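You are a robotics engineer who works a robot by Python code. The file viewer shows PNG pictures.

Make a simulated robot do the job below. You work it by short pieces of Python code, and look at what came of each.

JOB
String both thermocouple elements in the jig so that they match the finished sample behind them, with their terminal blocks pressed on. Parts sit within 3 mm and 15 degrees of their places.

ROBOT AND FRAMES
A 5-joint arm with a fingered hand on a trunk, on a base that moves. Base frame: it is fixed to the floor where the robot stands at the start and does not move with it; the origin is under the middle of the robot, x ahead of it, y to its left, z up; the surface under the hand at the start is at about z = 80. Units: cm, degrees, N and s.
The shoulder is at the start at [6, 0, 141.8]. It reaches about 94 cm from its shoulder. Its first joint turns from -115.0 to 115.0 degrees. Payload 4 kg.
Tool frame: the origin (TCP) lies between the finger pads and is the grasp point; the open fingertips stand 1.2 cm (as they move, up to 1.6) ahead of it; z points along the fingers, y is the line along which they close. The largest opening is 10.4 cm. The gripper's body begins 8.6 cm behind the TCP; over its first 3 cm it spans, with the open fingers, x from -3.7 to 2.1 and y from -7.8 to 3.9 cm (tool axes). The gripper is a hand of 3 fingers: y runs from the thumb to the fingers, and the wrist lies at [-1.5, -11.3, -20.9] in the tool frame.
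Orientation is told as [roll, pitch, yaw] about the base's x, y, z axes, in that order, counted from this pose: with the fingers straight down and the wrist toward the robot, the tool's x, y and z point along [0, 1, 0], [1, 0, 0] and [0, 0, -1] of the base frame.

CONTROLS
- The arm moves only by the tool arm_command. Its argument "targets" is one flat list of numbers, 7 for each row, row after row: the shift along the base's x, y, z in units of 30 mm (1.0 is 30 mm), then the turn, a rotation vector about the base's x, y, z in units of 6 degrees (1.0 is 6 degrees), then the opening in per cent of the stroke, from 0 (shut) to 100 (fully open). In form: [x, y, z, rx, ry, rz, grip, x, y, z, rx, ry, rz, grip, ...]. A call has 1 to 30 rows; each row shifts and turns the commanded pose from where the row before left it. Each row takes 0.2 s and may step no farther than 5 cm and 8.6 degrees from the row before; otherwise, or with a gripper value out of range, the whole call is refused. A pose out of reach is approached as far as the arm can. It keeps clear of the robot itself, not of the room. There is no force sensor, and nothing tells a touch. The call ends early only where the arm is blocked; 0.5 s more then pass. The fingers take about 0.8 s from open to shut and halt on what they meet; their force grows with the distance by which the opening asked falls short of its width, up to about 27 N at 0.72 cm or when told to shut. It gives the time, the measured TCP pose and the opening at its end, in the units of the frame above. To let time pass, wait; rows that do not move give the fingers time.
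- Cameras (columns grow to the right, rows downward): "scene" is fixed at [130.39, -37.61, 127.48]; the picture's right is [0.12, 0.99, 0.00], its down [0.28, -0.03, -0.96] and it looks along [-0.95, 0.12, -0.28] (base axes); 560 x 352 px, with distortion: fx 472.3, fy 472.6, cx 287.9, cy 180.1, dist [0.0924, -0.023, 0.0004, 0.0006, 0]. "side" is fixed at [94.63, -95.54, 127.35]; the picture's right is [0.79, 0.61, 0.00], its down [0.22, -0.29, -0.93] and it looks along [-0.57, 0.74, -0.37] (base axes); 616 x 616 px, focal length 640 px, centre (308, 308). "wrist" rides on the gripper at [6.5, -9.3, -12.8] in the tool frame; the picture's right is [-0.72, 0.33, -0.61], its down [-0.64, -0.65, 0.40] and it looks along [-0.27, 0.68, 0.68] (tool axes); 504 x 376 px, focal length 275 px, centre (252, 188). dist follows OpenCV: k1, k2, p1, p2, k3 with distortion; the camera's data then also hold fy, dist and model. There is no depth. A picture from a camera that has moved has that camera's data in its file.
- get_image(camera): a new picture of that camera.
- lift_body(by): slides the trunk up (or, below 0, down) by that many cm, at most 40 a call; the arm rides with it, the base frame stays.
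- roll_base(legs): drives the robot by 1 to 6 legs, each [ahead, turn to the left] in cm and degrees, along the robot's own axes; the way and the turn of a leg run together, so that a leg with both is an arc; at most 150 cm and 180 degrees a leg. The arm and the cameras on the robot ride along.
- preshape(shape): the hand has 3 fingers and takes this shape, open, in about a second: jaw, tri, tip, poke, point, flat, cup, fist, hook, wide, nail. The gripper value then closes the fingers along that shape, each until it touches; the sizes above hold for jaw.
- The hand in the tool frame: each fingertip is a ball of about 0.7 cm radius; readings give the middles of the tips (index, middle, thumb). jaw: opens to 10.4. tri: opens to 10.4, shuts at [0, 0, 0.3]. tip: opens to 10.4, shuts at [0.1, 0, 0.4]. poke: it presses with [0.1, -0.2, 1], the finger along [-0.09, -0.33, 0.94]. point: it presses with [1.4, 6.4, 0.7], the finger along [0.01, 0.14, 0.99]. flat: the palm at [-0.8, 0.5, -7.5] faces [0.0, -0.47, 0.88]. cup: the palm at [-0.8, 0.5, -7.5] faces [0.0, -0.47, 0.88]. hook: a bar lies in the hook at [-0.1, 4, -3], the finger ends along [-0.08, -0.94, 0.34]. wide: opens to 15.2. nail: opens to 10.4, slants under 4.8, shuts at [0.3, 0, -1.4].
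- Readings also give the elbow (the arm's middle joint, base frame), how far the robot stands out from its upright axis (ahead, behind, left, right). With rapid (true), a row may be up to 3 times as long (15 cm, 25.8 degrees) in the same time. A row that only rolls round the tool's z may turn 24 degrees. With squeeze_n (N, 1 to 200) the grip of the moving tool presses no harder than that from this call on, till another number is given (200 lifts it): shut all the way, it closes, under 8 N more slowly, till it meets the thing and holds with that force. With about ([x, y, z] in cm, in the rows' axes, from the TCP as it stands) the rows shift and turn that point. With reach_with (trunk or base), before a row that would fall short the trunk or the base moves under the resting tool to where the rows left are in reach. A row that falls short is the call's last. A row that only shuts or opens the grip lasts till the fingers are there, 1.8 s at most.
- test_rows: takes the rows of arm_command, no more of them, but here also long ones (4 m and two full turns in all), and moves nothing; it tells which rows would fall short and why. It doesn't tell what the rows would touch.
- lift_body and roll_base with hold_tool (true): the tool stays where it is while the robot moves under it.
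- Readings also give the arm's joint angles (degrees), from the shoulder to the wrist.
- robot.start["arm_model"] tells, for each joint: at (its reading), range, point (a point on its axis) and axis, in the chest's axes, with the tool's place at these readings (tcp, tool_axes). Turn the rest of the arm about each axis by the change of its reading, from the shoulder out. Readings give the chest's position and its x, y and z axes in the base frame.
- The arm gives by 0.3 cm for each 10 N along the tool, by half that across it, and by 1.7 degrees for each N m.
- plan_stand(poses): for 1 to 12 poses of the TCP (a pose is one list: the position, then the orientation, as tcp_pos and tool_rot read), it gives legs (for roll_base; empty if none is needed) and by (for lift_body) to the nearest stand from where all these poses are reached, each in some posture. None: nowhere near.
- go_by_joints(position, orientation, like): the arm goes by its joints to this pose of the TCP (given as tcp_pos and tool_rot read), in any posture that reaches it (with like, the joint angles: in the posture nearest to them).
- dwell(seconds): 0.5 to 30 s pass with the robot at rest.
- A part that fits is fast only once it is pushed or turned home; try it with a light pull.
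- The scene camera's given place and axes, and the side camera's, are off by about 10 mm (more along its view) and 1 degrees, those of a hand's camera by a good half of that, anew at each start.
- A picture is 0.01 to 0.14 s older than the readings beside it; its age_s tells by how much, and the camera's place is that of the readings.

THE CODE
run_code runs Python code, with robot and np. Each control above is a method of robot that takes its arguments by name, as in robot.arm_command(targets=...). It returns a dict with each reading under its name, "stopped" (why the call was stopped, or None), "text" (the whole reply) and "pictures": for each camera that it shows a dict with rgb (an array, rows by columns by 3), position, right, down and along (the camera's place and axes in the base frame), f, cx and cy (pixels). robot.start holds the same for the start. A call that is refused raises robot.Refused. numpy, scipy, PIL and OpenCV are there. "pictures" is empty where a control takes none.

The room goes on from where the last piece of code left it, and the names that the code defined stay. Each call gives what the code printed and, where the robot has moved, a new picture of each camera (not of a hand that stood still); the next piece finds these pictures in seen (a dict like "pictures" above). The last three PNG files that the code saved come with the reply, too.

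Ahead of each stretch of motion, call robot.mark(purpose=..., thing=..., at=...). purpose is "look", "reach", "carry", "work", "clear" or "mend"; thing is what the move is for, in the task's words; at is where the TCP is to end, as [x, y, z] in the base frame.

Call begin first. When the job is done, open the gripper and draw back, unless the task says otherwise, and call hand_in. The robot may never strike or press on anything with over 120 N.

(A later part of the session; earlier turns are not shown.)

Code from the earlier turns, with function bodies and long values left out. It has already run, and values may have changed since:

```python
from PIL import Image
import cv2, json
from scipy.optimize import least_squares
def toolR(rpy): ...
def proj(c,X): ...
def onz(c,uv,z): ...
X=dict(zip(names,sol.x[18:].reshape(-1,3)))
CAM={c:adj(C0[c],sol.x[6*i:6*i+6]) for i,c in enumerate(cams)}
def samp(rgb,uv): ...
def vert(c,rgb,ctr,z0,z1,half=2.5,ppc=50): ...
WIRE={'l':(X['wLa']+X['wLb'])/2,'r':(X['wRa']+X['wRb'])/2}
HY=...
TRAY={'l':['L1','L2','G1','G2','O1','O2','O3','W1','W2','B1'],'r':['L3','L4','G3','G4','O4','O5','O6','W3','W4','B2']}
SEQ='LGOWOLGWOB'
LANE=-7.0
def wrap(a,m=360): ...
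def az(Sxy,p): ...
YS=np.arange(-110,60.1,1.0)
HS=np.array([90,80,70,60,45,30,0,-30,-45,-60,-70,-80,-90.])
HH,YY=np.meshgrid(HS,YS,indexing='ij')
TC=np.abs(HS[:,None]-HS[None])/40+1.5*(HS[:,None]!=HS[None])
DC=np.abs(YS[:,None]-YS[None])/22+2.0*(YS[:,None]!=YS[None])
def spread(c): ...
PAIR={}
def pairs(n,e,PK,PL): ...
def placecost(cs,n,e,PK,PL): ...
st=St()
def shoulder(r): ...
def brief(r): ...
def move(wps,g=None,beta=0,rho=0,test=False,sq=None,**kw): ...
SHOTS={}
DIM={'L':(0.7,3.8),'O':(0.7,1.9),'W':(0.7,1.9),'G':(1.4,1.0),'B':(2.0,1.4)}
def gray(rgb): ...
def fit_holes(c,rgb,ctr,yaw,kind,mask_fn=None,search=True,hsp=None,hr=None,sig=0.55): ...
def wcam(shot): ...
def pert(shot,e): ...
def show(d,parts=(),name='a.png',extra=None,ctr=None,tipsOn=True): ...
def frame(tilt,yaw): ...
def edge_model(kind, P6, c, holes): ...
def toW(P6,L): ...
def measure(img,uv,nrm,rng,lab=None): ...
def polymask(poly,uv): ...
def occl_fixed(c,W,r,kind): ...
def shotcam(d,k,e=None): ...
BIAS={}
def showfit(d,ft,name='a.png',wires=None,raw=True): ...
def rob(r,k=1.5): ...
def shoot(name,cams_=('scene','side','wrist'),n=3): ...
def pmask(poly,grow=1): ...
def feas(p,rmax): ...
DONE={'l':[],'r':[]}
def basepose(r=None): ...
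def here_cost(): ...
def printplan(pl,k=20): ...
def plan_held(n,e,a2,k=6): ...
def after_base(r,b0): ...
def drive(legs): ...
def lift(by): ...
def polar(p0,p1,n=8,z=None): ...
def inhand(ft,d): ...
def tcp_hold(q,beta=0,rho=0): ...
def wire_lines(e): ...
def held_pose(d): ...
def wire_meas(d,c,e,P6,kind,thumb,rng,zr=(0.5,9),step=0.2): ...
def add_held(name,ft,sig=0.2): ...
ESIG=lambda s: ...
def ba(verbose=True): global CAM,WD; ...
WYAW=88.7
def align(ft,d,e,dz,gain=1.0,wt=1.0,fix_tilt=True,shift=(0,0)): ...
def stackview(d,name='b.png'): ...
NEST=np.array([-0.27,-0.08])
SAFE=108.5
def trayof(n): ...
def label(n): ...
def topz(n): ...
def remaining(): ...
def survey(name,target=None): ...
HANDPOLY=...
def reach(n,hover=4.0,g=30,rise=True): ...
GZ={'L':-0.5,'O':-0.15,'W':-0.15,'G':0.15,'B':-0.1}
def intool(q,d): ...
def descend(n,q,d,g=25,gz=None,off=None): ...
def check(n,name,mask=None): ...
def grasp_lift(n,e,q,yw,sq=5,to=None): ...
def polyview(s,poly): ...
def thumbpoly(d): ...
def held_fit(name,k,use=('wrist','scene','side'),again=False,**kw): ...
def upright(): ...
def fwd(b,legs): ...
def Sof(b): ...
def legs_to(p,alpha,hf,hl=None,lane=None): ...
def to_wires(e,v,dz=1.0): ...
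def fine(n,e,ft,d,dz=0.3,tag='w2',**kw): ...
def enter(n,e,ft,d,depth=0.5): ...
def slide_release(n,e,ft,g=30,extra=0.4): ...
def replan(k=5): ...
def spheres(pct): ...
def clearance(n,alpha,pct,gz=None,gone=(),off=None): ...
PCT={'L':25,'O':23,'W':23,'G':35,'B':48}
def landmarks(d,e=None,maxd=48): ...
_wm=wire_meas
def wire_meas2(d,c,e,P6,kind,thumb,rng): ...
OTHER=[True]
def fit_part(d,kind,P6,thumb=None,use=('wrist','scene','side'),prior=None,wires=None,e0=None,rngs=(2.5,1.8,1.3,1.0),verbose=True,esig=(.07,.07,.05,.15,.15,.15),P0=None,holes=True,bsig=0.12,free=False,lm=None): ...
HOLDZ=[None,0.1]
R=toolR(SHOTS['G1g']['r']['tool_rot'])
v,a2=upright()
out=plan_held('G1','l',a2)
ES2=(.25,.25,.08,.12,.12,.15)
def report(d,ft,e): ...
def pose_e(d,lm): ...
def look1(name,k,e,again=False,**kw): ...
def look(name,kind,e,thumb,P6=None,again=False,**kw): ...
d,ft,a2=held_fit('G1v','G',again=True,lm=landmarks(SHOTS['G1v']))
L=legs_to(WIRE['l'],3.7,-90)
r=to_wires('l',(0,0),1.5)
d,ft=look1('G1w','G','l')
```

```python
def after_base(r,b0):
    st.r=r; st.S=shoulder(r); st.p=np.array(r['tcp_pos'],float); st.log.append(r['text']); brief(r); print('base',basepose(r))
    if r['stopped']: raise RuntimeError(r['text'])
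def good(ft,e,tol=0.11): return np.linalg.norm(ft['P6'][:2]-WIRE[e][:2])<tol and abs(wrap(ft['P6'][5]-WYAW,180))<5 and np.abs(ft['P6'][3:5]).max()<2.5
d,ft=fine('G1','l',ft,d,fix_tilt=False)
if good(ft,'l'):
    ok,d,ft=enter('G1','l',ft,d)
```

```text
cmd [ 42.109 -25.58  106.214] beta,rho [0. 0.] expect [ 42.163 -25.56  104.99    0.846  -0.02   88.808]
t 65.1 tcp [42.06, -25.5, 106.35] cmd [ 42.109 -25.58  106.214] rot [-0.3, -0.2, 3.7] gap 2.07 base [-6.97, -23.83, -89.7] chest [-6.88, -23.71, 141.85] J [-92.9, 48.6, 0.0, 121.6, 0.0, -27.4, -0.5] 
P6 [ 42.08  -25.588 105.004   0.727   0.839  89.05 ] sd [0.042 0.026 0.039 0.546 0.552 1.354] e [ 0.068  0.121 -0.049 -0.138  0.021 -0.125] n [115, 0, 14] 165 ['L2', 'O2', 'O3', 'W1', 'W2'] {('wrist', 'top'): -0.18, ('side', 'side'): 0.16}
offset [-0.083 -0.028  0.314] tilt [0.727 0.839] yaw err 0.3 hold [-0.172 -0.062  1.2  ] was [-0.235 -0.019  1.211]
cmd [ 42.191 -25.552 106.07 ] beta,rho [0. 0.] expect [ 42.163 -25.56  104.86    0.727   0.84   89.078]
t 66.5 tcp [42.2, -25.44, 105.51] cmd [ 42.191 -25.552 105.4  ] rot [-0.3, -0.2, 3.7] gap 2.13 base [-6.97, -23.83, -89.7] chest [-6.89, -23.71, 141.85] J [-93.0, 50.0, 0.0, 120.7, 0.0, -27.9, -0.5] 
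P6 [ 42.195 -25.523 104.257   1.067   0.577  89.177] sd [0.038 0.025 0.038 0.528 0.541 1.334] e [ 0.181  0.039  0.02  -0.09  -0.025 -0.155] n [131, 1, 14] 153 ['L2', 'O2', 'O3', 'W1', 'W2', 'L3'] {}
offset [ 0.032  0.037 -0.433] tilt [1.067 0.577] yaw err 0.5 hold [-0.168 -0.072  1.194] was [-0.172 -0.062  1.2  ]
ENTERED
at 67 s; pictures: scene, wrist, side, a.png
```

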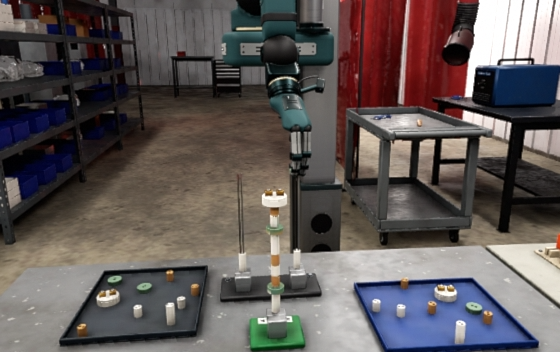

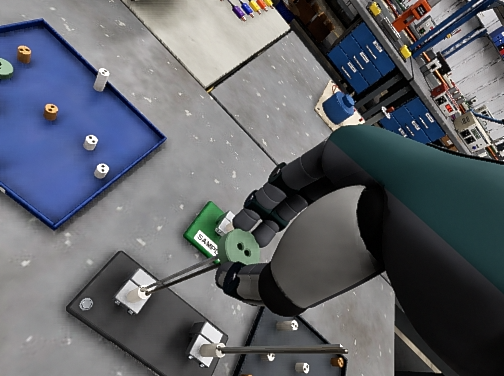

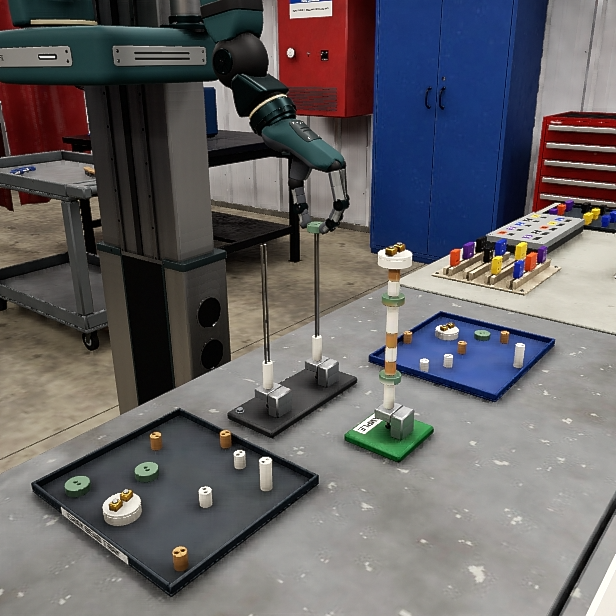

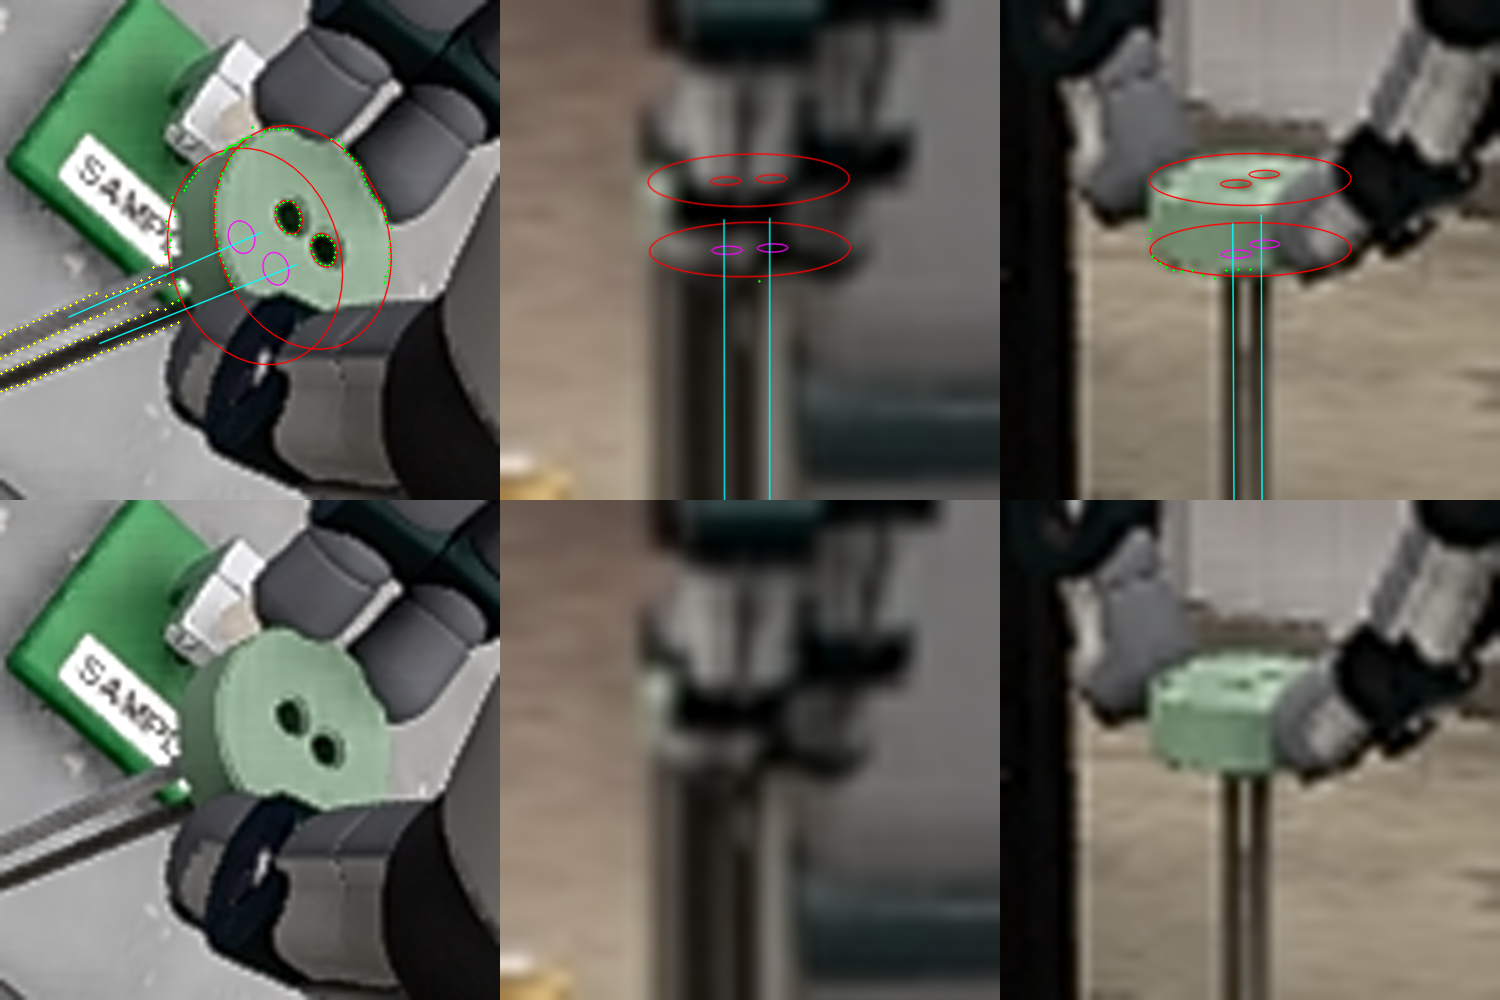

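```python
d=slide_release('G1','l',ft,g=38,extra=0.8); HOLDZ[0]=None
_sph=spheres
def spheres(pct):
    t=0.72+0.052*pct
    return np.vstack([_sph(pct),[[0,-t-.3,.95,.25],[.57,t+.05,.95,.25],[-1.08,t+.05,.95,.25]]])
PCT.update(O=21,W=21,G=34); GZ['G']=0.17
ALS=np.arange(-60,61,5.)
def need_gz(n,a,gone=()):
    for dz in np.arange(0,1.0,0.05):
        if min(clearance(n,a,PCT[n[0]],GZ[n[0]]+dz,gone).values())>=0.06: return dz
    return 1.0
print('   ',ALS)
for n in remaining(): print(n,np.array([need_gz(n,a) for a in ALS]).round(2))
```

```text
t 67.2 tcp [42.12, -25.41, 104.02] cmd [ 42.172 -25.574 104.033] rot [-0.3, -0.2, 3.7] gap 2.13 base [-6.97, -23.83, -89.7] chest [-6.86, -23.71, 141.85] J [-93.0, 52.3, 0.0, 119.7, 0.0, -29.2, -0.5] 
t 68.4 tcp [42.15, -25.45, 104.02] cmd [ 42.172 -25.574 104.033] rot [-0.3, -0.2, 3.7] gap 3.67 base [-6.97, -23.83, -89.7] chest [-6.88, -23.71, 141.85] J [-93.0, 52.3, 0.0, 119.7, 0.0, -29.2, -0.5] 
[[0.63, 2.73, 0.43], [-1.04, 2.71, 0.38], [-0.11, -2.85, 0.25]]
{'l': 89.25, 'r': 88.25}
    [-60. -55. -50. -45. -40. -35. -30. -25. -20. -15. -10.  -5.   0.   5.  10.  15.  20.  25.  30.  35.  40.  45.  50.  55.  60.]
L2 [0. 0. 0. 0. 0. 0. 0. 0. 0. 0. 0. 0. 0. 0. 0. 0. 0. 0. 0. 0. 0. 0. 0. 0. 0.]
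G2 [0. 0. 0. 0. 0. 0. 1. 1. 1. 1. 1. 1. 1. 1. 1. 1. 1. 1. 1. 1. 1. 0. 0. 0. 0.]
O1 [0.35 0.4  0.4  0.4  0.4  0.4  0.4  0.4  0.4  0.4  0.4  0.4  0.4  0.4  0.4  0.4  0.4  0.4  0.4  0.4  0.4  0.4  0.4  0.4  0.4 ]
O2 [0. 0. 0. 0. 0. 0. 0. 0. 0. 0. 0. 0. 0. 0. 0. 0. 0. 0. 0. 0. 0. 0. 0. 0. 0.]
O3 [0. 0. 0. 0. 0. 0. 0. 0. 0. 0. 0. 0. 0. 0. 0. 0. 0. 0. 0. 0. 0. 0. 0. 0. 0.]
W1 [0.4  0.4  0.4  0.4  0.4  0.4  0.4  0.4  0.35 0.25 0.15 0.   0.   0.   0.   0.   0.   0.   0.2  0.45 0.5  0.55 0.5  0.4  0.4 ]
W2 [0. 0. 0. 0. 0. 0. 0. 0. 0. 0. 0. 0. 0. 0. 0. 0. 0. 0. 0. 0. 0. 0. 0. 0. 0.]
B1 [0.   0.   0.   0.   0.   0.   0.   0.   0.   0.   0.   0.   0.   0.1  0.25 0.3  0.3  0.25 0.2  0.3  0.3  0.3  0.15 0.   0.  ]
L3 [0. 0. 0. 0. 0. 0. 0. 0. 0. 0. 0. 0. 0. 0. 0. 0. 0. 0. 0. 0. 0. 0. 0. 0. 0.]
G3 [0.   0.15 0.2  0.15 0.   0.   0.   0.   0.   0.   0.   0.   0.   0.   0.   0.   0.   0.   0.   0.   0.   0.   0.   0.   0.  ]
G4 [0.85 0.8  0.75 0.65 0.55 0.45 0.25 0.   0.   0.   0.   0.   0.   0.   0.   0.   0.   0.   0.   0.   0.   0.   0.   0.   0.  ]
O4 [0. 0. 0. 0. 0. 0. 0. 0. 0. 0. 0. 0. 0. 0. 0. 0. 0. 0. 0. 0. 0. 0. 0. 0. 0.]
O5 [0.4  0.4  0.4  0.4  0.4  0.4  0.4  0.4  0.25 0.05 0.15 0.2  0.3  0.4  0.4  0.4  0.4  0.4  0.4  0.4  0.4  0.4  0.4  0.4  0.4 ]
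O6 [0.4 0.4 0.4 0.4 0.4 0.4 0.4 0.4 0.4 0.4 0.4 0.4 0.4 0.4 0.4 0.4 0.4 0.4 0.4 0.4 0.4 0.4 0.4 0.4 0.4]
W3 [0.   0.   0.   0.   0.25 0.55 1.   1.   0.5  0.2  0.4  0.75 1.   0.8  0.4  0.   0.   0.   0.   0.   0.   0.   0.   0.   0.  ]
W4 [0. 0. 0. 0. 0. 0. 0. 0. 0. 0. 0. 0. 0. 0. 0. 0. 0. 0. 0. 0. 0. 0. 0. 0. 0.]
B2 [0.6  0.5  0.45 0.35 0.15 0.   0.   0.   0.   0.   0.   0.   0.   0.   0.   0.   0.   0.   0.   0.   0.   0.   0.   0.   0.  ]
at 68 s; pictures: scene, wrist, side, b.png
```

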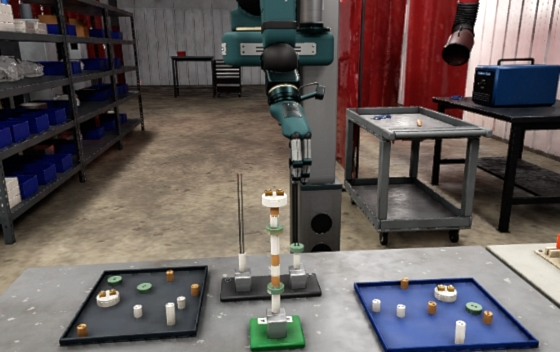

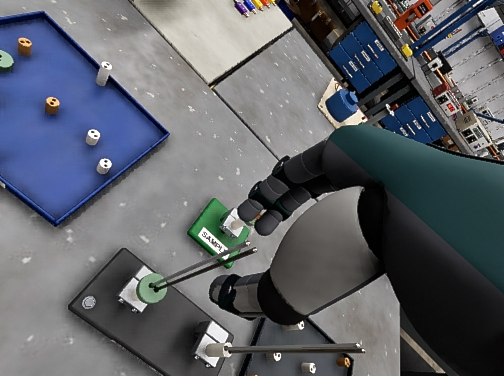

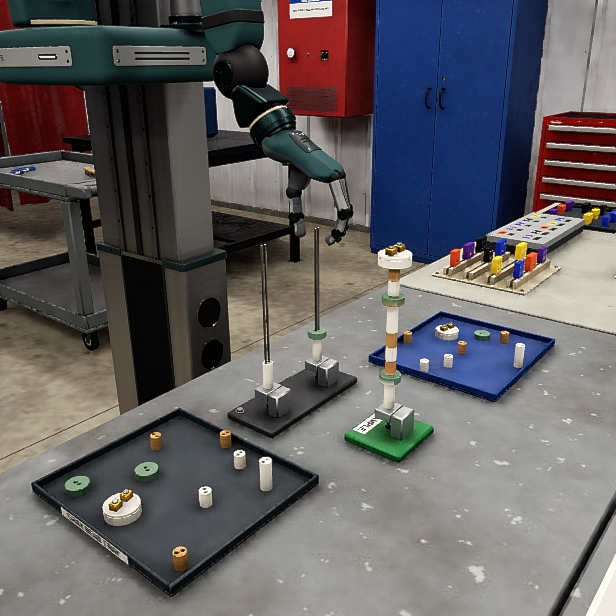

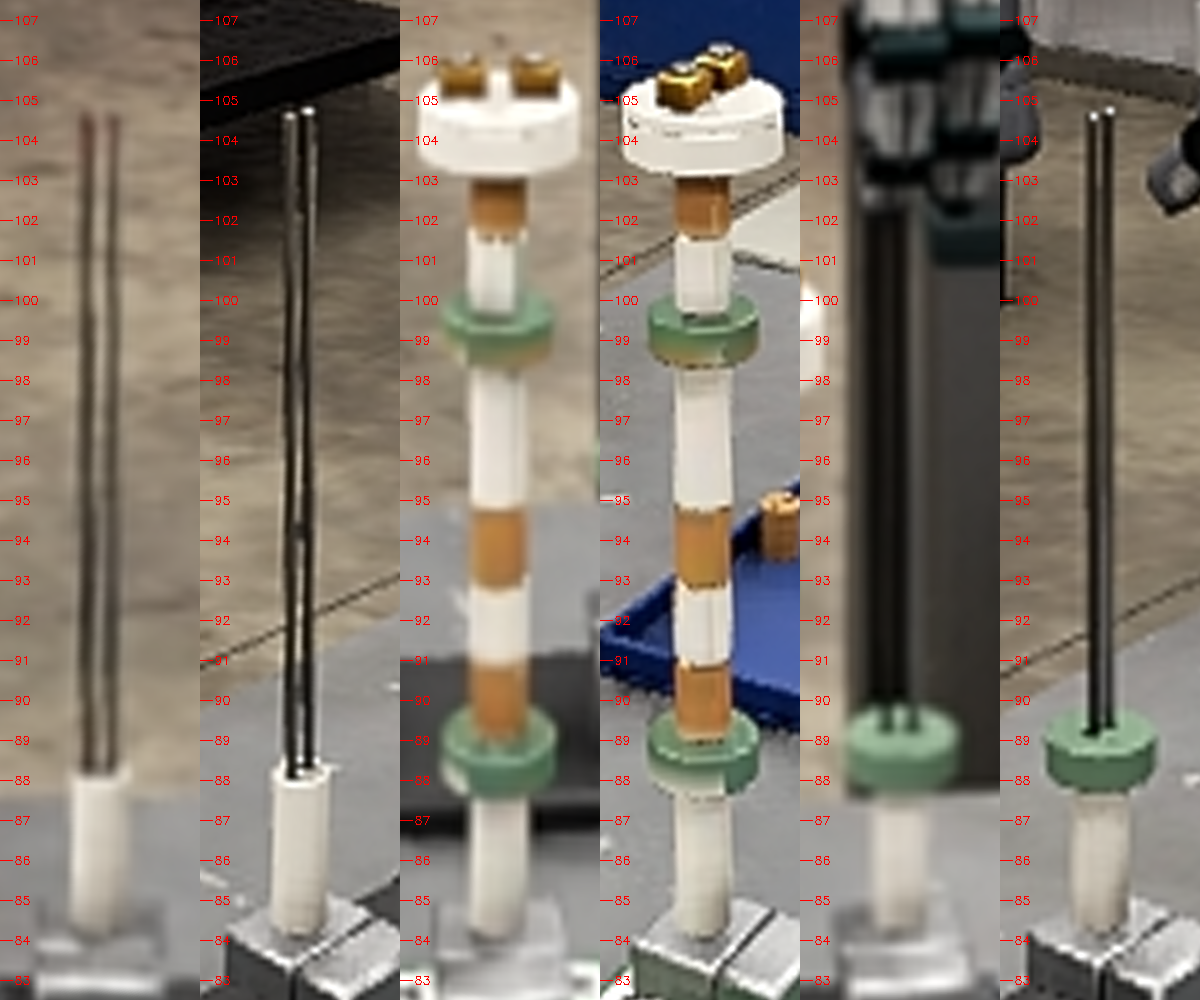

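```python
def clear_all(n,alpha,dz):
    R=toolR([0,0,alpha]); p=np.r_[X[n][:2],topz(n)+GZ[n[0]]+dz]-R[:,0]*NEST[0]-R[:,1]*NEST[1]; res_={}
    sp=np.vstack([spheres(PCT[n[0]]),spheres({'G':24,'B':36}.get(n[0],8)),spheres((PCT[n[0]]+{'G':24,'B':36}.get(n[0],8))/2)]); Cw=p+sp[:,:3]@R.T; rr=sp[:,3]
    for m in TRAY[trayof(n)]:
        if m==n: continue
        dh=np.linalg.norm(Cw[:,:2]-X[m][:2],axis=1)-DIM[m[0]][0]; res_[m]=(np.hypot(np.maximum(dh,0),np.maximum(Cw[:,2]-topz(m),0))-rr).min()
    cs=[X['t'+c_] for c_ in ('ABCD' if trayof(n)=='l' else 'EFGH')]; ctr=np.mean(cs,0); res_['rim']=9
    for i in range(4):
        a,b=cs[i],cs[(i+1)%4]; nn=np.array([b[1]-a[1],a[0]-b[0]]); nn/=np.linalg.norm(nn); nn*=np.sign((ctr-a)[:2]@nn)
        s=(Cw[:,:2]-a[:2])@nn; res_['rim']=min(res_['rim'],(np.hypot(np.maximum(np.abs(s-0.15)-0.2,0),np.maximum(Cw[:,2]-a[2],0))-rr).min())
    return res_
AF=np.arange(-70,71,2.); PEN={}
for n in remaining():
    t={}
    for a in AF:
        c_=clear_all(n,a,0)
        for m,v_ in c_.items():
            if m!='rim': t.setdefault(m,[]).append(0 if v_>0.2 else 1e6)
        dz=next((z for z in np.arange(0,0.46,0.05) if clear_all(n,a,z)['rim']>=0.06),9)
        t.setdefault('rim',[]).append(dz*15 if dz<(0.42 if n in ('O1','O5','O6') else 0.01) else 1e6)
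    PEN[n]={m:np.array(v_) for m,v_ in t.items() if max(v_)>0}
def pickpen(n,gone,a):
    i=np.clip(np.round((a+70)/2).astype(int),0,len(AF)-1); p=np.zeros(len(AF))
    for m,v_ in PEN[n].items():
        if m not in gone: p=p+v_
    return p[i]
def solve(done,c0,first=None,beam=250):
    PK={n:feas(X[n],74.5) for e in TRAY for n in TRAY[e]}; PL={e:feas(WIRE[e],76) for e in 'lr'}
    layer={(frozenset(done['l']),frozenset(done['r'])):(c0,None)}; hist=[]
    for step in range(20-len(done['l'])-len(done['r'])):
        new={}
        for s_,(c,_) in layer.items():
            cs=spread(c)
            for ei,e in enumerate('lr'):
                if len(s_[ei])==10: continue
                for n in TRAY[e]:
                    if n in s_[ei] or n[0]!=SEQ[len(s_[ei])]: continue
                    if step==0 and first and n!=first: continue
                    c2=placecost(cs+pickpen(n,s_[ei],PK[n][0]),n,e,PK,PL)
                    ns=list(s_); ns[ei]=s_[ei]|{n}; ns=tuple(ns)
                    if ns in new: new[ns][1].append((s_,n,e)); new[ns]=(np.minimum(new[ns][0],c2),new[ns][1])
                    else: new[ns]=(c2,[(s_,n,e)])
        keys=sorted(new,key=lambda k:new[k][0].min())[:beam]
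        hist.append(layer); layer={k:new[k] for k in keys}
    s_=min(layer,key=lambda k:layer[k][0].min()); c=layer[s_][0]; idx=np.unravel_index(c.argmin(),c.shape); tot=c.min(); out=[]
    if tot>1e5: return tot,[]
    for prev in hist[::-1]:
        best=None
        for pst,n,e in layer[s_][1]:
            cs=spread(prev[pst][0])+pickpen(n,pst['lr'.index(e)],PK[n][0]); I,J,M=pairs(n,e,PK,PL); j=np.ravel_multi_index(idx,HH.shape); m=J==j
            if not m.any(): continue
            v=cs.ravel()[I[m]]+M[m]; k=v.argmin()
            if best is None or v[k]<best[0]: best=(v[k],pst,n,e,np.unravel_index(I[m][k],HH.shape))
        _,pst,n,e,pi=best
        out.append((n,e,(YS[pi[1]],HS[pi[0]],round(PK[n][0][pi])),(YS[idx[1]],HS[idx[0]],round(PL[e][0][idx]))))
        c=prev[pst][0]; mc=np.minimum(np.where(np.arange(len(YS))[None]==pi[1],TC[:,pi[0]][:,None],1e9),np.minimum(*[TC[:,k][:,None]+DC[:,pi[1]][None]+TC[k,pi[0]] for k in (0,len(HS)-1)]))
        idx=np.unravel_index((c+mc).argmin(),c.shape); s_=pst; layer=prev
    return tot,out[::-1]
PAIR.clear(); print({k:round(float(v_),1) for k,v_ in HY.items()})
tot,pl=solve(DONE,here_cost(),beam=1500); print(tot); printplan(pl)
```

```text
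{'L1': 70.3, 'L2': 14.0, 'G1': 55.9, 'G2': 39.0, 'O1': 65.6, 'O2': 25.7, 'O3': 159.3, 'W1': 41.4, 'W2': 75.2, 'B1': 77.0, 'L3': 84.0, 'L4': 108.0, 'G3': 163.0, 'G4': 2.0, 'O4': 176.0, 'O5': 83.0, 'O6': 67.0, 'W3': 100.0, 'W4': 143.6, 'B2': 101.0}
1000000.0
at 68 s; pictures: none, as the robot has not moved
```

```python
PK={n:feas(X[n],74.5) for e in TRAY for n in TRAY[e]}; PL={e:feas(WIRE[e],76) for e in 'lr'}
for n in remaining():
    e=trayof(n); I,J,M=pairs(n,e,PK,PL); a=PK[n][0].ravel()[I]; ok=pickpen(n,[m for m in TRAY[e]],a)<1e5
    print(n,'pairs',len(I),'bearings',sorted(set((np.round(a[ok]/4)*4).astype(int).tolist())),{m:(AF[v_>1e5].min(),AF[v_>1e5].max()) for m,v_ in PEN[n].items() if (v_>1e5).any()})
```

```text
L2 pairs 1090 bearings [-28, -24, -20] {}
G2 pairs 10597 bearings [-40, -36, -32, -28, -24, -20, -16, -12, -8, -4, 0, 4] {'O3': (np.float64(-34.0), np.float64(46.0))}
O1 pairs 16250 bearings [] {'L1': (np.float64(-10.0), np.float64(66.0)), 'rim': (np.float64(-54.0), np.float64(68.0))}
O2 pairs 7933 bearings [-40, -36, -32, -28, -24, -20, -16, -12, -8] {}
O3 pairs 5000 bearings [12, 16, 20, 24, 28, 32, 36] {'G2': (np.float64(4.0), np.float64(28.0))}
W1 pairs 11341 bearings [-4, 0, 4, 8] {'W2': (np.float64(26.0), np.float64(70.0)), 'rim': (np.float64(-70.0), np.float64(70.0))}
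W2 pairs 13359 bearings [-40, -36, -32, -28, -24, -20, -16, -12, -8, -4, 0, 4, 8, 12, 16, 20, 24] {}
B1 pairs 19388 bearings [-48, -44, -40, -36, -32, -28, -24, -20, -16, -12, -8, -4, 0, 4, 8, 12, 16, 20, 24, 28, 32, 36, 40, 44] {'L1': (np.float64(-70.0), np.float64(70.0)), 'G2': (np.float64(0.0), np.float64(54.0))}
L3 pairs 7715 bearings [8, 12, 16, 20, 24, 28, 32, 36, 40, 44] {}
G3 pairs 7841 bearings [-56, -52, 16, 20, 24, 28, 32, 36, 40, 44, 48, 52] {'B2': (np.float64(-70.0), np.float64(-38.0))}
G4 pairs 9431 bearings [36, 40, 44, 48, 52] {'rim': (np.float64(-70.0), np.float64(70.0))}
O4 pairs 8404 bearings [-48, -44, -40, -36, 32, 36, 40, 44, 48, 52, 56] {}
O5 pairs 11324 bearings [-8, -4, 0, 4, 8] {'W3': (np.float64(-48.0), np.float64(-6.0)), 'rim': (np.float64(-70.0), np.float64(70.0))}
O6 pairs 16636 bearings [] {'rim': (np.float64(-64.0), np.float64(60.0))}
W3 pairs 8242 bearings [8, 12, 16, 20, 24, 28, 32, 36, 40, 44, 48] {'L3': (np.float64(-44.0), np.float64(14.0))}
W4 pairs 10191 bearings [-4, 0, 4, 8, 12, 16, 20, 24, 28, 32, 36, 40, 44] {}
B2 pairs 16914 bearings [-36, -32, -28, -24, -20, -16, -12, -8, -4, 0, 4, 8, 12, 16, 20, 24, 28, 32, 36, 40, 44, 48] {'L4': (np.float64(-32.0), np.float64(26.0)), 'rim': (np.float64(-70.0), np.float64(-38.0))}
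at 68 s; pictures: none, as the robot has not moved
```

```python
for n in ('O1','O6'): PEN[n]['rim']=np.zeros(len(AF))
PEN['O5']['rim']=np.minimum(PEN['O5']['rim'],6.5)
tot,pl=solve(DONE,here_cost(),beam=1500); print(tot); printplan(pl)
```

```text
131.65706489526667
O2 l [15.0, -90.0, -12.0] [-80.0, -45.0, 51.0]
G3 r [-80.0, -45.0, 32.0] [12.0, -90.0, -42.0]
W2 l [4.0, -90.0, -7.0] [-26.0, -90.0, 6.0]
O6 r [-26.0, -70.0, -30.0] [-26.0, -70.0, -8.0]
O3 l [-26.0, -70.0, 29.0] [22.0, -90.0, -42.0]
L2 l [32.0, 0.0, -28.0] [-84.0, 90.0, 46.0]
W4 r [-84.0, 90.0, 20.0] [-12.0, 45.0, -34.0]
O4 r [-12.0, 45.0, -50.0] [-89.0, 90.0, 42.0]
L3 r [-89.0, 90.0, 28.0] [-76.0, 90.0, 33.0]
G4 r [-110.0, 90.0, 42.0] [11.0, 45.0, -50.0]
G2 l [11.0, 90.0, -12.0] [-71.0, 90.0, 37.0]
W3 r [-71.0, 90.0, 16.0] [-48.0, 90.0, 5.0]
O5 r [-48.0, 90.0, -6.0] [-44.0, 90.0, 0.0]
W1 l [-15.0, 90.0, -4.0] [-79.0, 90.0, 43.0]
O1 l [-27.0, 90.0, 16.0] [-73.0, 90.0, 39.0]
B2 r [-73.0, 90.0, 4.0] [-36.0, 90.0, -9.0]
B1 l [-36.0, 90.0, 29.0] [-75.0, 90.0, 40.0]
at 68 s; pictures: none, as the robot has not moved
```

```python
def rise(g=None):
    return move([np.r_[st.p[:2],SAFE]],g=g,step=2.5)
def goto_pick(n,alpha,hf,hl=None):
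    rise(); robot.mark(purpose='reach',thing=label(n),at=[float(X[n][0]),float(X[n][1]),float(topz(n))])
    drive(legs_to(X[n],alpha,hf,hl))
def hover(n,trunk=None):
    if trunk is None: reach(n,hover=5.5,g=PCT[n[0]]+6)
    else:
        by=trunk-st.r['chest position'][2]; reach(n,hover=5.5-by,g=PCT[n[0]]+6); lift(by)
    d=shoot(n+'h'); o=survey(n+'h',n); return d,o
def down_check(n,d,o,gz=None,off=None,g=None):
    q=o[n][0]; a=d['r']['tool_rot'][2]; g=PCT[n[0]] if g is None else g; print('clearance',clearance(n,a,g,gz,off=off))
    descend(n,q,d,g=g,gz=gz,off=off)
    d=shoot(n+'g'); q,yw,e=fit_holes(wcam(d),d['wrist']['rgb'],np.r_[q[:2],topz(n)],HY[n],n[0],mask_fn=pmask(thumbpoly(d))); t=intool(q,d)
    print('part in tool',t,'yaw',round(yw,1),'err',round(e,2)); show(d,[(q,yw,n[0])],ctr=q+[0,0,1],name='b.png')
    ok=np.abs(t[:2]-(NEST if off is None else off)).max()<0.14 and e<0.25
    return ok,d,q,yw
def take(n,e,q,yw,sq=5):
    grasp_lift(n,e,q,yw,sq); HOLDZ[:]=[st.hold[0][2],0.12]
    d=shoot(n+'u'); d,ft,a2=held_fit(n+'u',n[0],again=True,lm=landmarks(d)); return d,ft,a2
goto_pick('O2',-12.5,-90); d,o=hover('O2')
ok,d,q,yw=down_check('O2',d,o)
if ok: d,ft,a2=take('O2','l',q,yw)
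```

```text
t 69.2 tcp [42.2, -25.33, 108.5] cmd [ 42.172 -25.574 108.5  ] rot [-0.3, -0.3, 3.7] gap 3.67 base [-6.97, -23.83, -89.7] chest [-6.89, -23.71, 141.84] J [-93.0, 44.7, 0.0, 123.1, 0.0, -25.1, -0.5] 
legs [[-39.6, -0.3]] end [ -6.992  15.89  -90.002] bearing -12.5 r 63.2 j1 -77.5
t 71.8 tcp [42.0, 14.07, 108.6] cmd [ 42.    14.07 108.6 ] rot [-0.3, -0.2, 3.4] gap 3.67 base [-6.84, 16.3, -90.1] chest [-6.94, 16.12, 141.74] J [-92.9, 44.7, 0.0, 123.0, 0.0, -24.9, -0.5] 
base [ -6.94   16.12  -89.937]
t 74.5 tcp [55.25, -1.86, 87.71] cmd [55.121 -2.068 87.749] rot [-0.2, -0.2, -12.1] gap 2.98 base [-6.84, 16.29, -90.1] chest [-7.11, 16.14, 141.79] J [-77.6, 87.7, 0.0, 68.1, 0.0, -13.1, -0.3] 
{'L2': ([0.1, 0.02], 12.6, 0.09), 'G2': ([0.01, 0.05], 38.8, 0.09), 'O2': ([0.04, 0.02], 25.5, 0.06), 'O3': ([0.04, 0.05], 158.5, 0.05), 'W1': ([0.05, 0.0], 42.5, 0.08)}
clearance {'B1': 2.53, 'L2': 3.22, 'W2': 3.46}
t 76.3 tcp [55.03, -2.14, 81.96] cmd [55.063 -2.292 82.108] rot [-0.3, -0.3, -12.1] gap 2.34 base [-6.84, 16.29, -90.1] chest [-7.11, 16.15, 141.79] J [-77.4, 98.2, 0.0, 56.0, 0.0, -11.5, -0.5] 
part in tool [-0.251 -0.021 -0.189] yaw 25.8 err 0.13
hold before closing [-0.241 -0.027  1.711]
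t 77.5 tcp [55.02, -2.14, 81.96] cmd [55.063 -2.292 82.108] rot [-0.3, -0.2, -12.1] gap 0.89 base [-6.84, 16.29, -90.1] chest [-7.1, 16.14, 141.79] J [-77.4, 98.2, 0.0, 56.0, 0.0, -11.5, -0.5] 
[[0.6, 1.1, 0.42], [-1.14, 1.01, 0.34], [0.04, -1.13, 0.29]]
t 79.9 tcp [54.93, -2.33, 109.25] cmd [ 55.063  -2.292 109.211] rot [-0.3, -0.3, -12.2] gap 0.68 base [-6.84, 16.29, -90.1] chest [-7.12, 16.15, 141.79] J [-77.3, 54.9, 0.0, 93.1, 0.0, -5.3, -0.6] 
top shift [-0.303 -0.17   0.   ] yaw 154.5 err 0.25
P6 [ 54.601  -2.579 107.631  -1.176   0.307 -15.501] sd [0.053 0.07  0.039 1.334 1.359 4.547] e [ 0.118 -0.023  0.048 -0.051  0.027 -0.002] n [17, 5, 8] None ['L2', 'G2', 'O3', 'W1', 'W2'] {('scene', 'bot'): 0.22, ('side', 'bot'): -0.28}
hold [-0.469 -0.454  1.65 ] tilt [-1.176  0.307] needed bearing -88.0
at 80 s; pictures: scene, wrist, side, b.png, a.png
```

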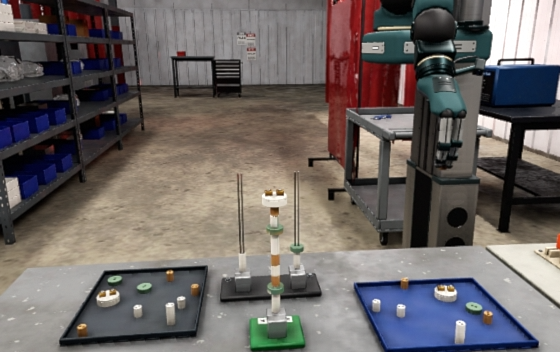

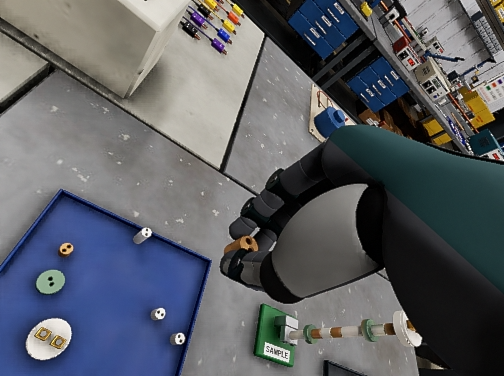

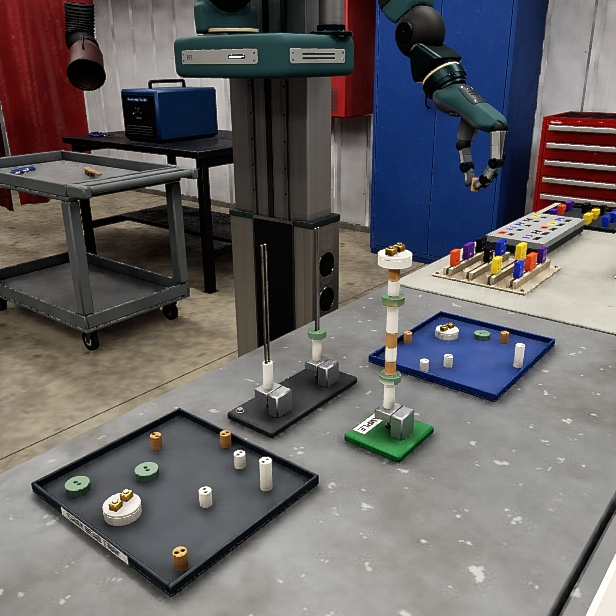

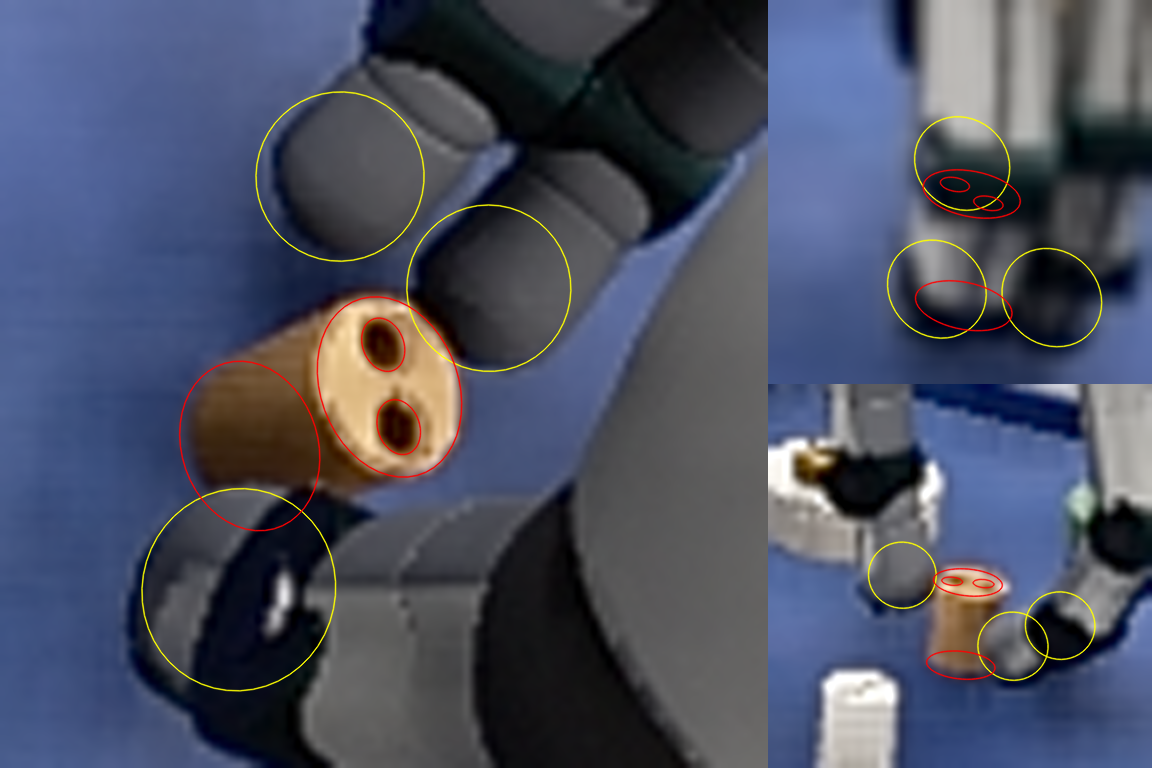

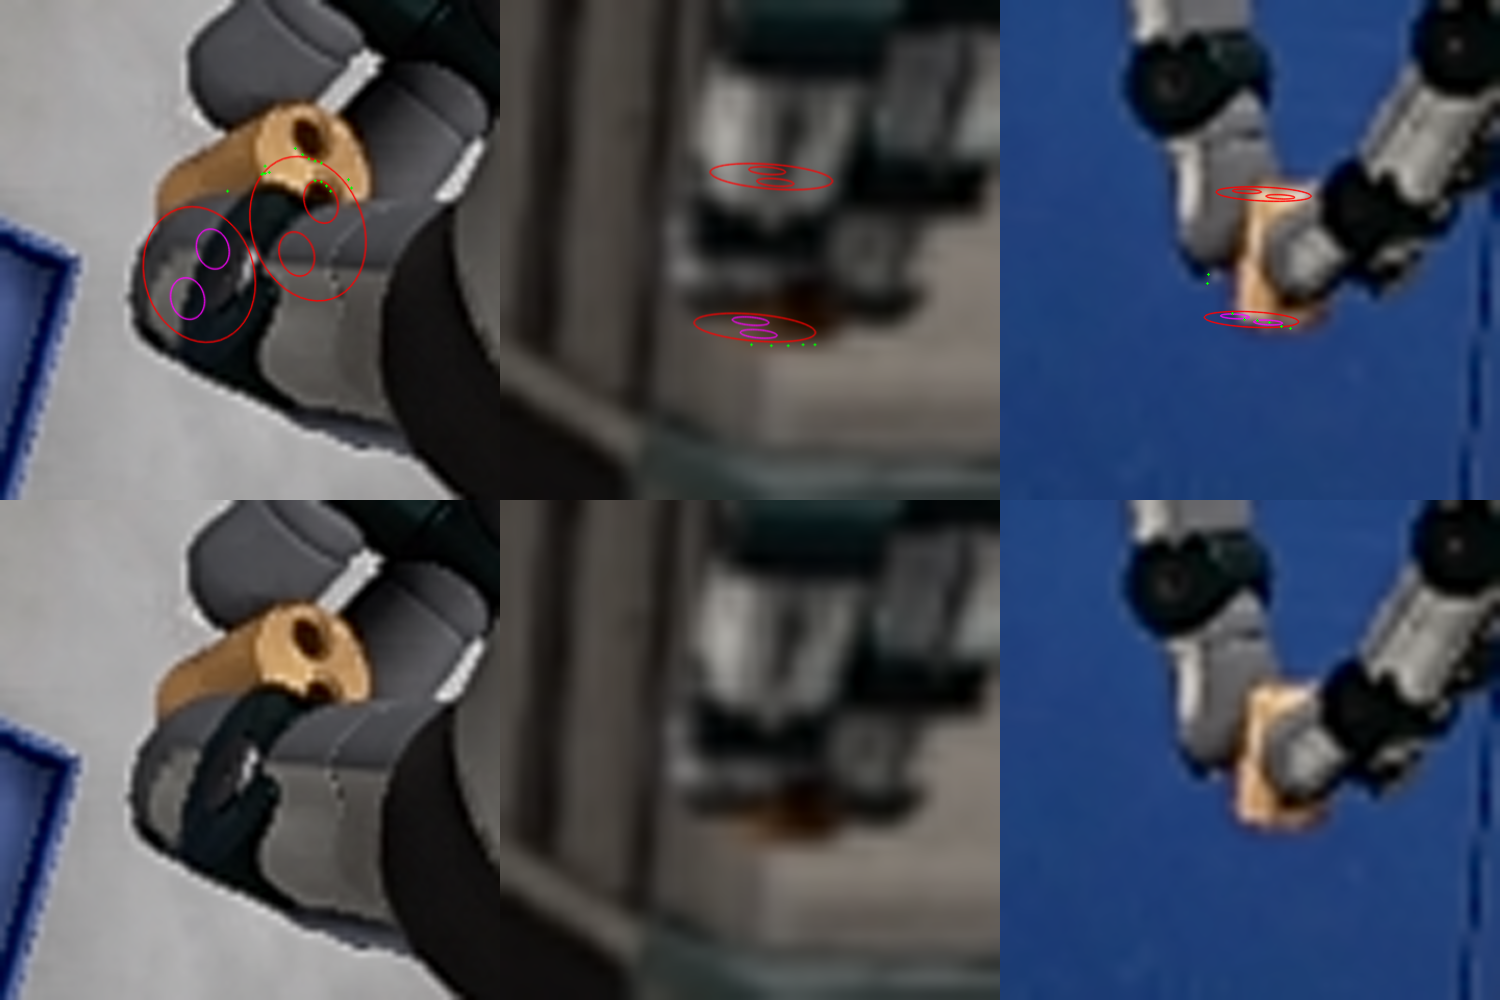

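```python
def top_init(d,kind,P6,thumb,e=None,R_=6):
    c=shotcam(d,'wrist',e); g=cv2.GaussianBlur(gray(d['wrist']['rgb']),(0,0),0.6); gx=cv2.Sobel(g,cv2.CV_32F,1,0)/8; gy=cv2.Sobel(g,cv2.CV_32F,0,1)/8; m=pmask(thumb).astype(np.float32); best=None
    sh=np.stack(np.meshgrid(np.arange(-R_,R_+.1,.5),np.arange(-R_,R_+.1,.5)),-1).reshape(-1,2)
    for dy in ((-12,-8,-4,0,4,8,12) if kind!='B' else (0,)):
        Q=P6+[0,0,0,0,0,dy]; L,T,O,lab=edge_model(kind,Q,c,True); k=(lab=='top')|(lab=='hole'); L,O,lab=L[k],O[k],lab[k]; W=toW(Q,L); uv=proj(c,W)
        n=proj(c,W+O@frame(Q[3:5],Q[5]).T*.01)-uv; n/=np.linalg.norm(n,axis=1)[:,None]; n*=np.where(lab=='top',-1,1)[:,None]
        q=uv[None]+sh[:,None]; sc=(np.clip(samp(gx,q)*n[:,0]+samp(gy,q)*n[:,1],-25,25)*np.clip(samp(m,q),0,1)).sum(1)-0.5*abs(dy); i=sc.argmax()
        if best is None or sc[i]>best[0]: best=(sc[i],dy,sh[i])
    top=toW(P6,np.array([0,0,DIM[kind][1]])); q=onz(c,proj(c,top)+best[2],top[2]); print('top shift',q-top,'dyaw',best[1],'score',round(float(best[0])))
    Q=P6.copy(); Q[:3]+=q-top; Q[5]+=best[1]; return Q
def held_fit(name,k,use=('wrist','scene','side'),again=False,lm=None,**kw):
    d=SHOTS[name] if again else shoot(name); st.thumb=thumbpoly(d); lm=landmarks(d) if lm is None else lm; e0=pose_e(d,lm)
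    P0=held_pose(d); P0[:3]=pert(d,e0)[0](P0[:3]); P6=top_init(d,k,P0,st.thumb,e0)
    ft=fit_part(d,k,P6,thumb=st.thumb,rngs=(1.8,1.5,1.2,1.0),e0=e0,esig=ES2,use=use,lm=lm,P0=np.r_[P6[:3],P0[3:]],prior=(.3,.3,.15,2.5,2.5,5) if k in 'LOW' else (.3,.3,.15,1,1,4),**kw); st.hold=inhand(ft,d)
    showfit(d,ft,'a.png'); kap=ft['P6'][5]-d['r']['tool_rot'][2]; a2=wrap(WYAW-kap,180)
    print('hold',st.hold[0],'tilt',ft['P6'][3:5],'yaw change in grip',round(wrap(ft['P6'][5]-P0[5],180),1),'needed bearing',round(a2,1)); return d,ft,a2
R=toolR(SHOTS['O2g']['r']['tool_rot']); st.hold=(np.array([-0.241,-0.027,1.711]),R.T@frame((0,0),25.7))
d,ft,a2=held_fit('O2u','O',again=True); print(upright())
```

```text
top shift [ 0.173 -0.083  0.   ] dyaw 12 score 1123
P6 [ 55.125  -2.535 107.687  -1.74    0.571  22.039] sd [0.047 0.058 0.035 0.634 0.793 2.215] e [ 0.087 -0.048  0.073 -0.    -0.021  0.015] n [83, 6, 11] None ['L2', 'G2', 'O3', 'W1', 'W2'] {('scene', 'bot'): -0.16}
hold [-0.287  0.073  1.621] tilt [-1.74   0.571] yaw change in grip -3.6 needed bearing 54.4
(array([0.429, 2.208]), np.float64(56.33756747092656))
at 80 s; pictures: a.png
```

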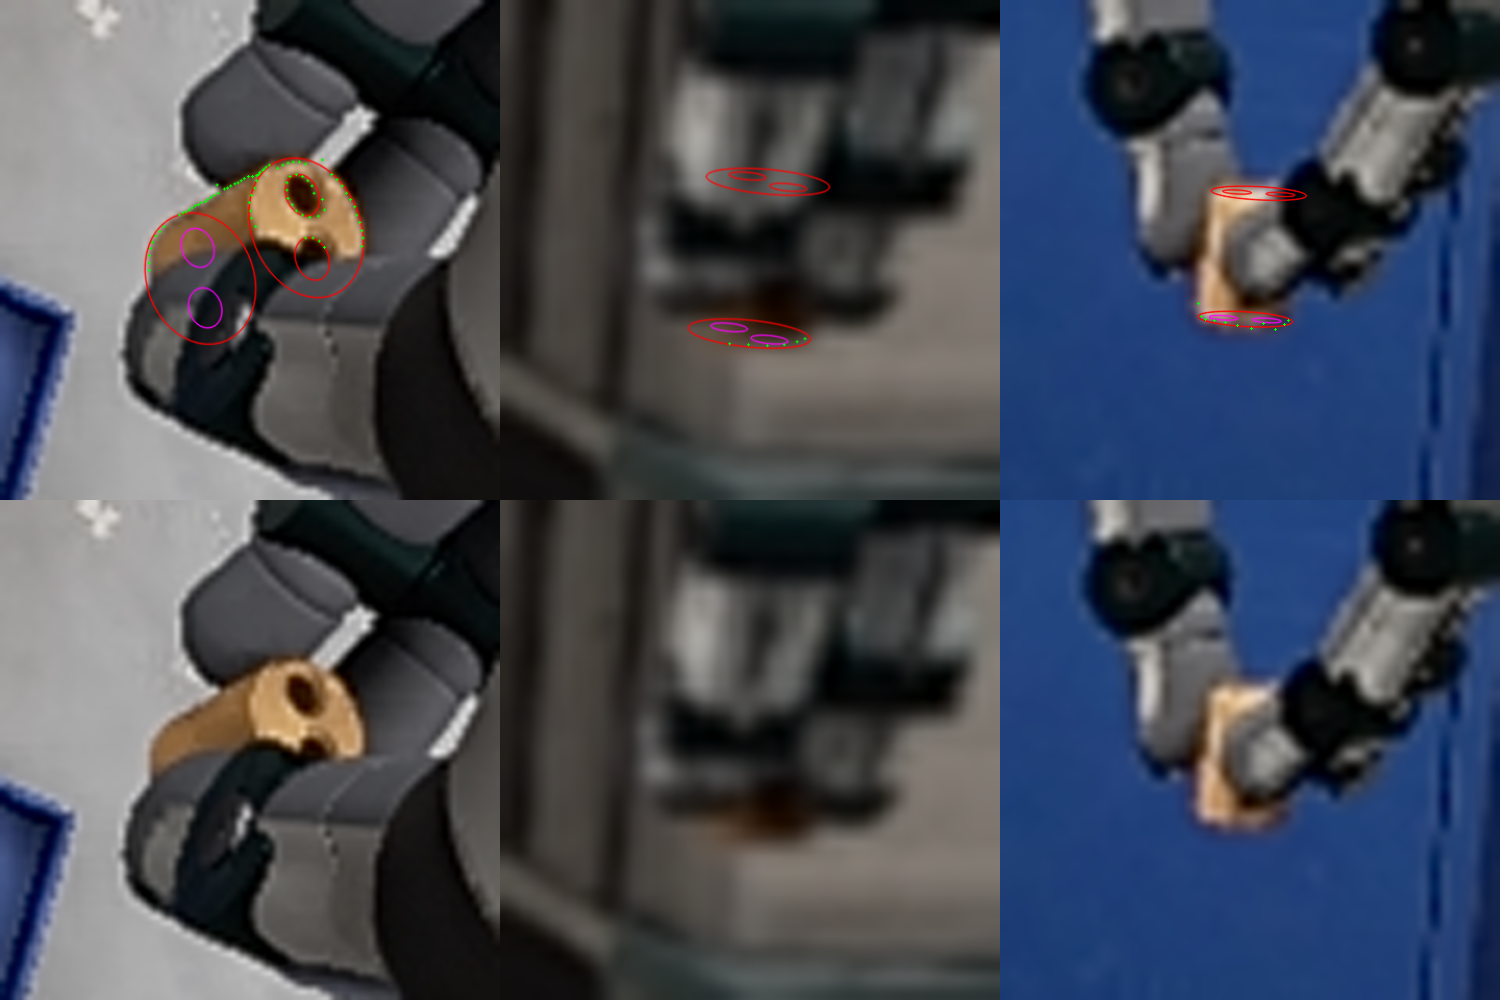

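```python
def legs_to(p,alpha,hf,hl=None,lane=None,xf=None):
    """legs that end at heading hf (and x = xf) with bearing alpha on point p; hl: heading driven along the lane"""
    b=basepose(); lane=LANE if lane is None else lane
    if hl is None: hl=min((90,-90),key=lambda h:abs(b[2]-h)+abs(hf-h))
    pre=abs(b[2]-hl)>5; post=abs(hf-hl)>5; a0=0
    if pre and abs(b[0]-lane)>1.5: a0=(lane-b[0])/(fwd(b,[[1,hl-b[2]]])[0]-b[0])
    def mk(v):
        L=[]
        if pre: L.append([a0,hl-b[2]+v[1]]); L.append([v[0],0])
        else: L.append([v[0],v[1]])
        m=fwd(b,L)
        if post: L.append([0 if xf is None else (xf-m[0])/(fwd(m,[[1,hf-m[2]]])[0]-m[0]),hf-m[2]])
        return L,m
    def f(v):
        L,m=mk(v); e=fwd(b,L)
        return [(az(Sof(e),p)[0]-alpha)*10,(m[0]-lane)/1.0,(m[2]-hl)/(4 if post else 1.5)]
    y=p[1]-(p[0]-lane)*np.tan(np.radians(alpha)); v=least_squares(f,[(y-b[1])*np.sign(hl),0]).x
    L=[[round(float(a),1),round(float(t),1)] for a,t in mk(v)[0]]; e=fwd(b,L); a_,r_=az(Sof(e),p)
    print('legs',L,'end',e,'bearing',round(a_,1),'r',round(r_,1),'j1',round(e[2]-a_,1)); return L
L=legs_to(WIRE['l'],53.5,-20,xf=-4)
r=drive(L); print(az(st.S,WIRE['l']))
r=to_wires('l',(0.3,1.0),1.2); HOLDZ[:]=[1.65,0.1]; d,ft=look1('O2w','O','l')
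```

```text
legs [[92.7, -0.0], [5.6, 69.9]] end [ -3.971 -80.856 -20.02 ] bearing 53.5 r 70.2 j1 -73.6
t 88.0 tcp [34.95, -25.56, 110.88] cmd [ 34.95 -25.56 110.88] rot [-0.9, -2.8, 58.4] gap 0.75 base [-3.73, -80.72, -19.2] chest [-1.95, -75.76, 142.2] J [-77.2, 48.4, 0.0, 101.6, 0.0, -12.1, -0.5] 
base [ -1.95  -75.76  -19.203]
(np.float64(52.287089722400275), np.float64(64.80910074375034))
t 90.1 tcp [42.77, -24.07, 109.22] cmd [ 41.9   -25.457 107.514] rot [-0.3, -5.6, 52.6] gap 0.76 base [-3.73, -80.72, -19.2] chest [-1.91, -75.78, 142.2] J [-72.1, 56.2, 0.0, 89.4, 0.0, -10.2, 0.6] STOPPED stopped in row 5: the arm was blocked; the commanded pose is now the measured one
Traceback (most recent call last):
  File "code52", line 23, in <module>
    r=to_wires('l',(0.3,1.0),1.2); HOLDZ[:]=[1.65,0.1]; d,ft=look1('O2w','O','l')
  File "code35", line 31, in to_wires
    r=move(polar(st.p,np.r_[p[:2],zz],n=max(1,int(np.linalg.norm(p[:2]-st.p[:2])/12)))+[p],beta=v[0],rho=v[1],step=4.0,blend=2.0)
  File "code11", line 48, in move
    if r['stopped']: raise RuntimeError(r['text'])
                     ^^^^^^^^^^^^^^^^^^^^^^^^^^^^^
RuntimeError: clock: 90.1
tcp_pos: [42.77, -24.07, 109.22]
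tool_rot: [-0.3, -5.6, 52.6]
finger_gap: 0.76
shape: jaw
fingertips: [[0.6, 1.02, 0.29], [-1.07, 0.86, 0.43], [-0.05, -1.15, 0.29]]
joint angles: [-72.1, 56.2, 0.0, 89.4, 0.0, -10.2, 0.6]
elbow: [20.26, -58.72, 157.92]
joints allow a turn about the tool's z of: [0.0, 0.0]
trunk travel left (down, up): [-93.1, 5.9]
robot x, y, heading: [-3.73, -80.72, -19.2]
stands out: [28.7, 28.6, 73.1, 32.7]
chest position: [-1.91, -75.78, 142.2]
chest axes: [[0.9443, -0.329, 0.0002], [0.3288, 0.9437, -0.0372], [0.0121, 0.0351, 0.9993]]
stopped in row 5: the arm was blocked; the commanded pose is now the measured one
at 90 s; pictures: scene, wrist, side
```

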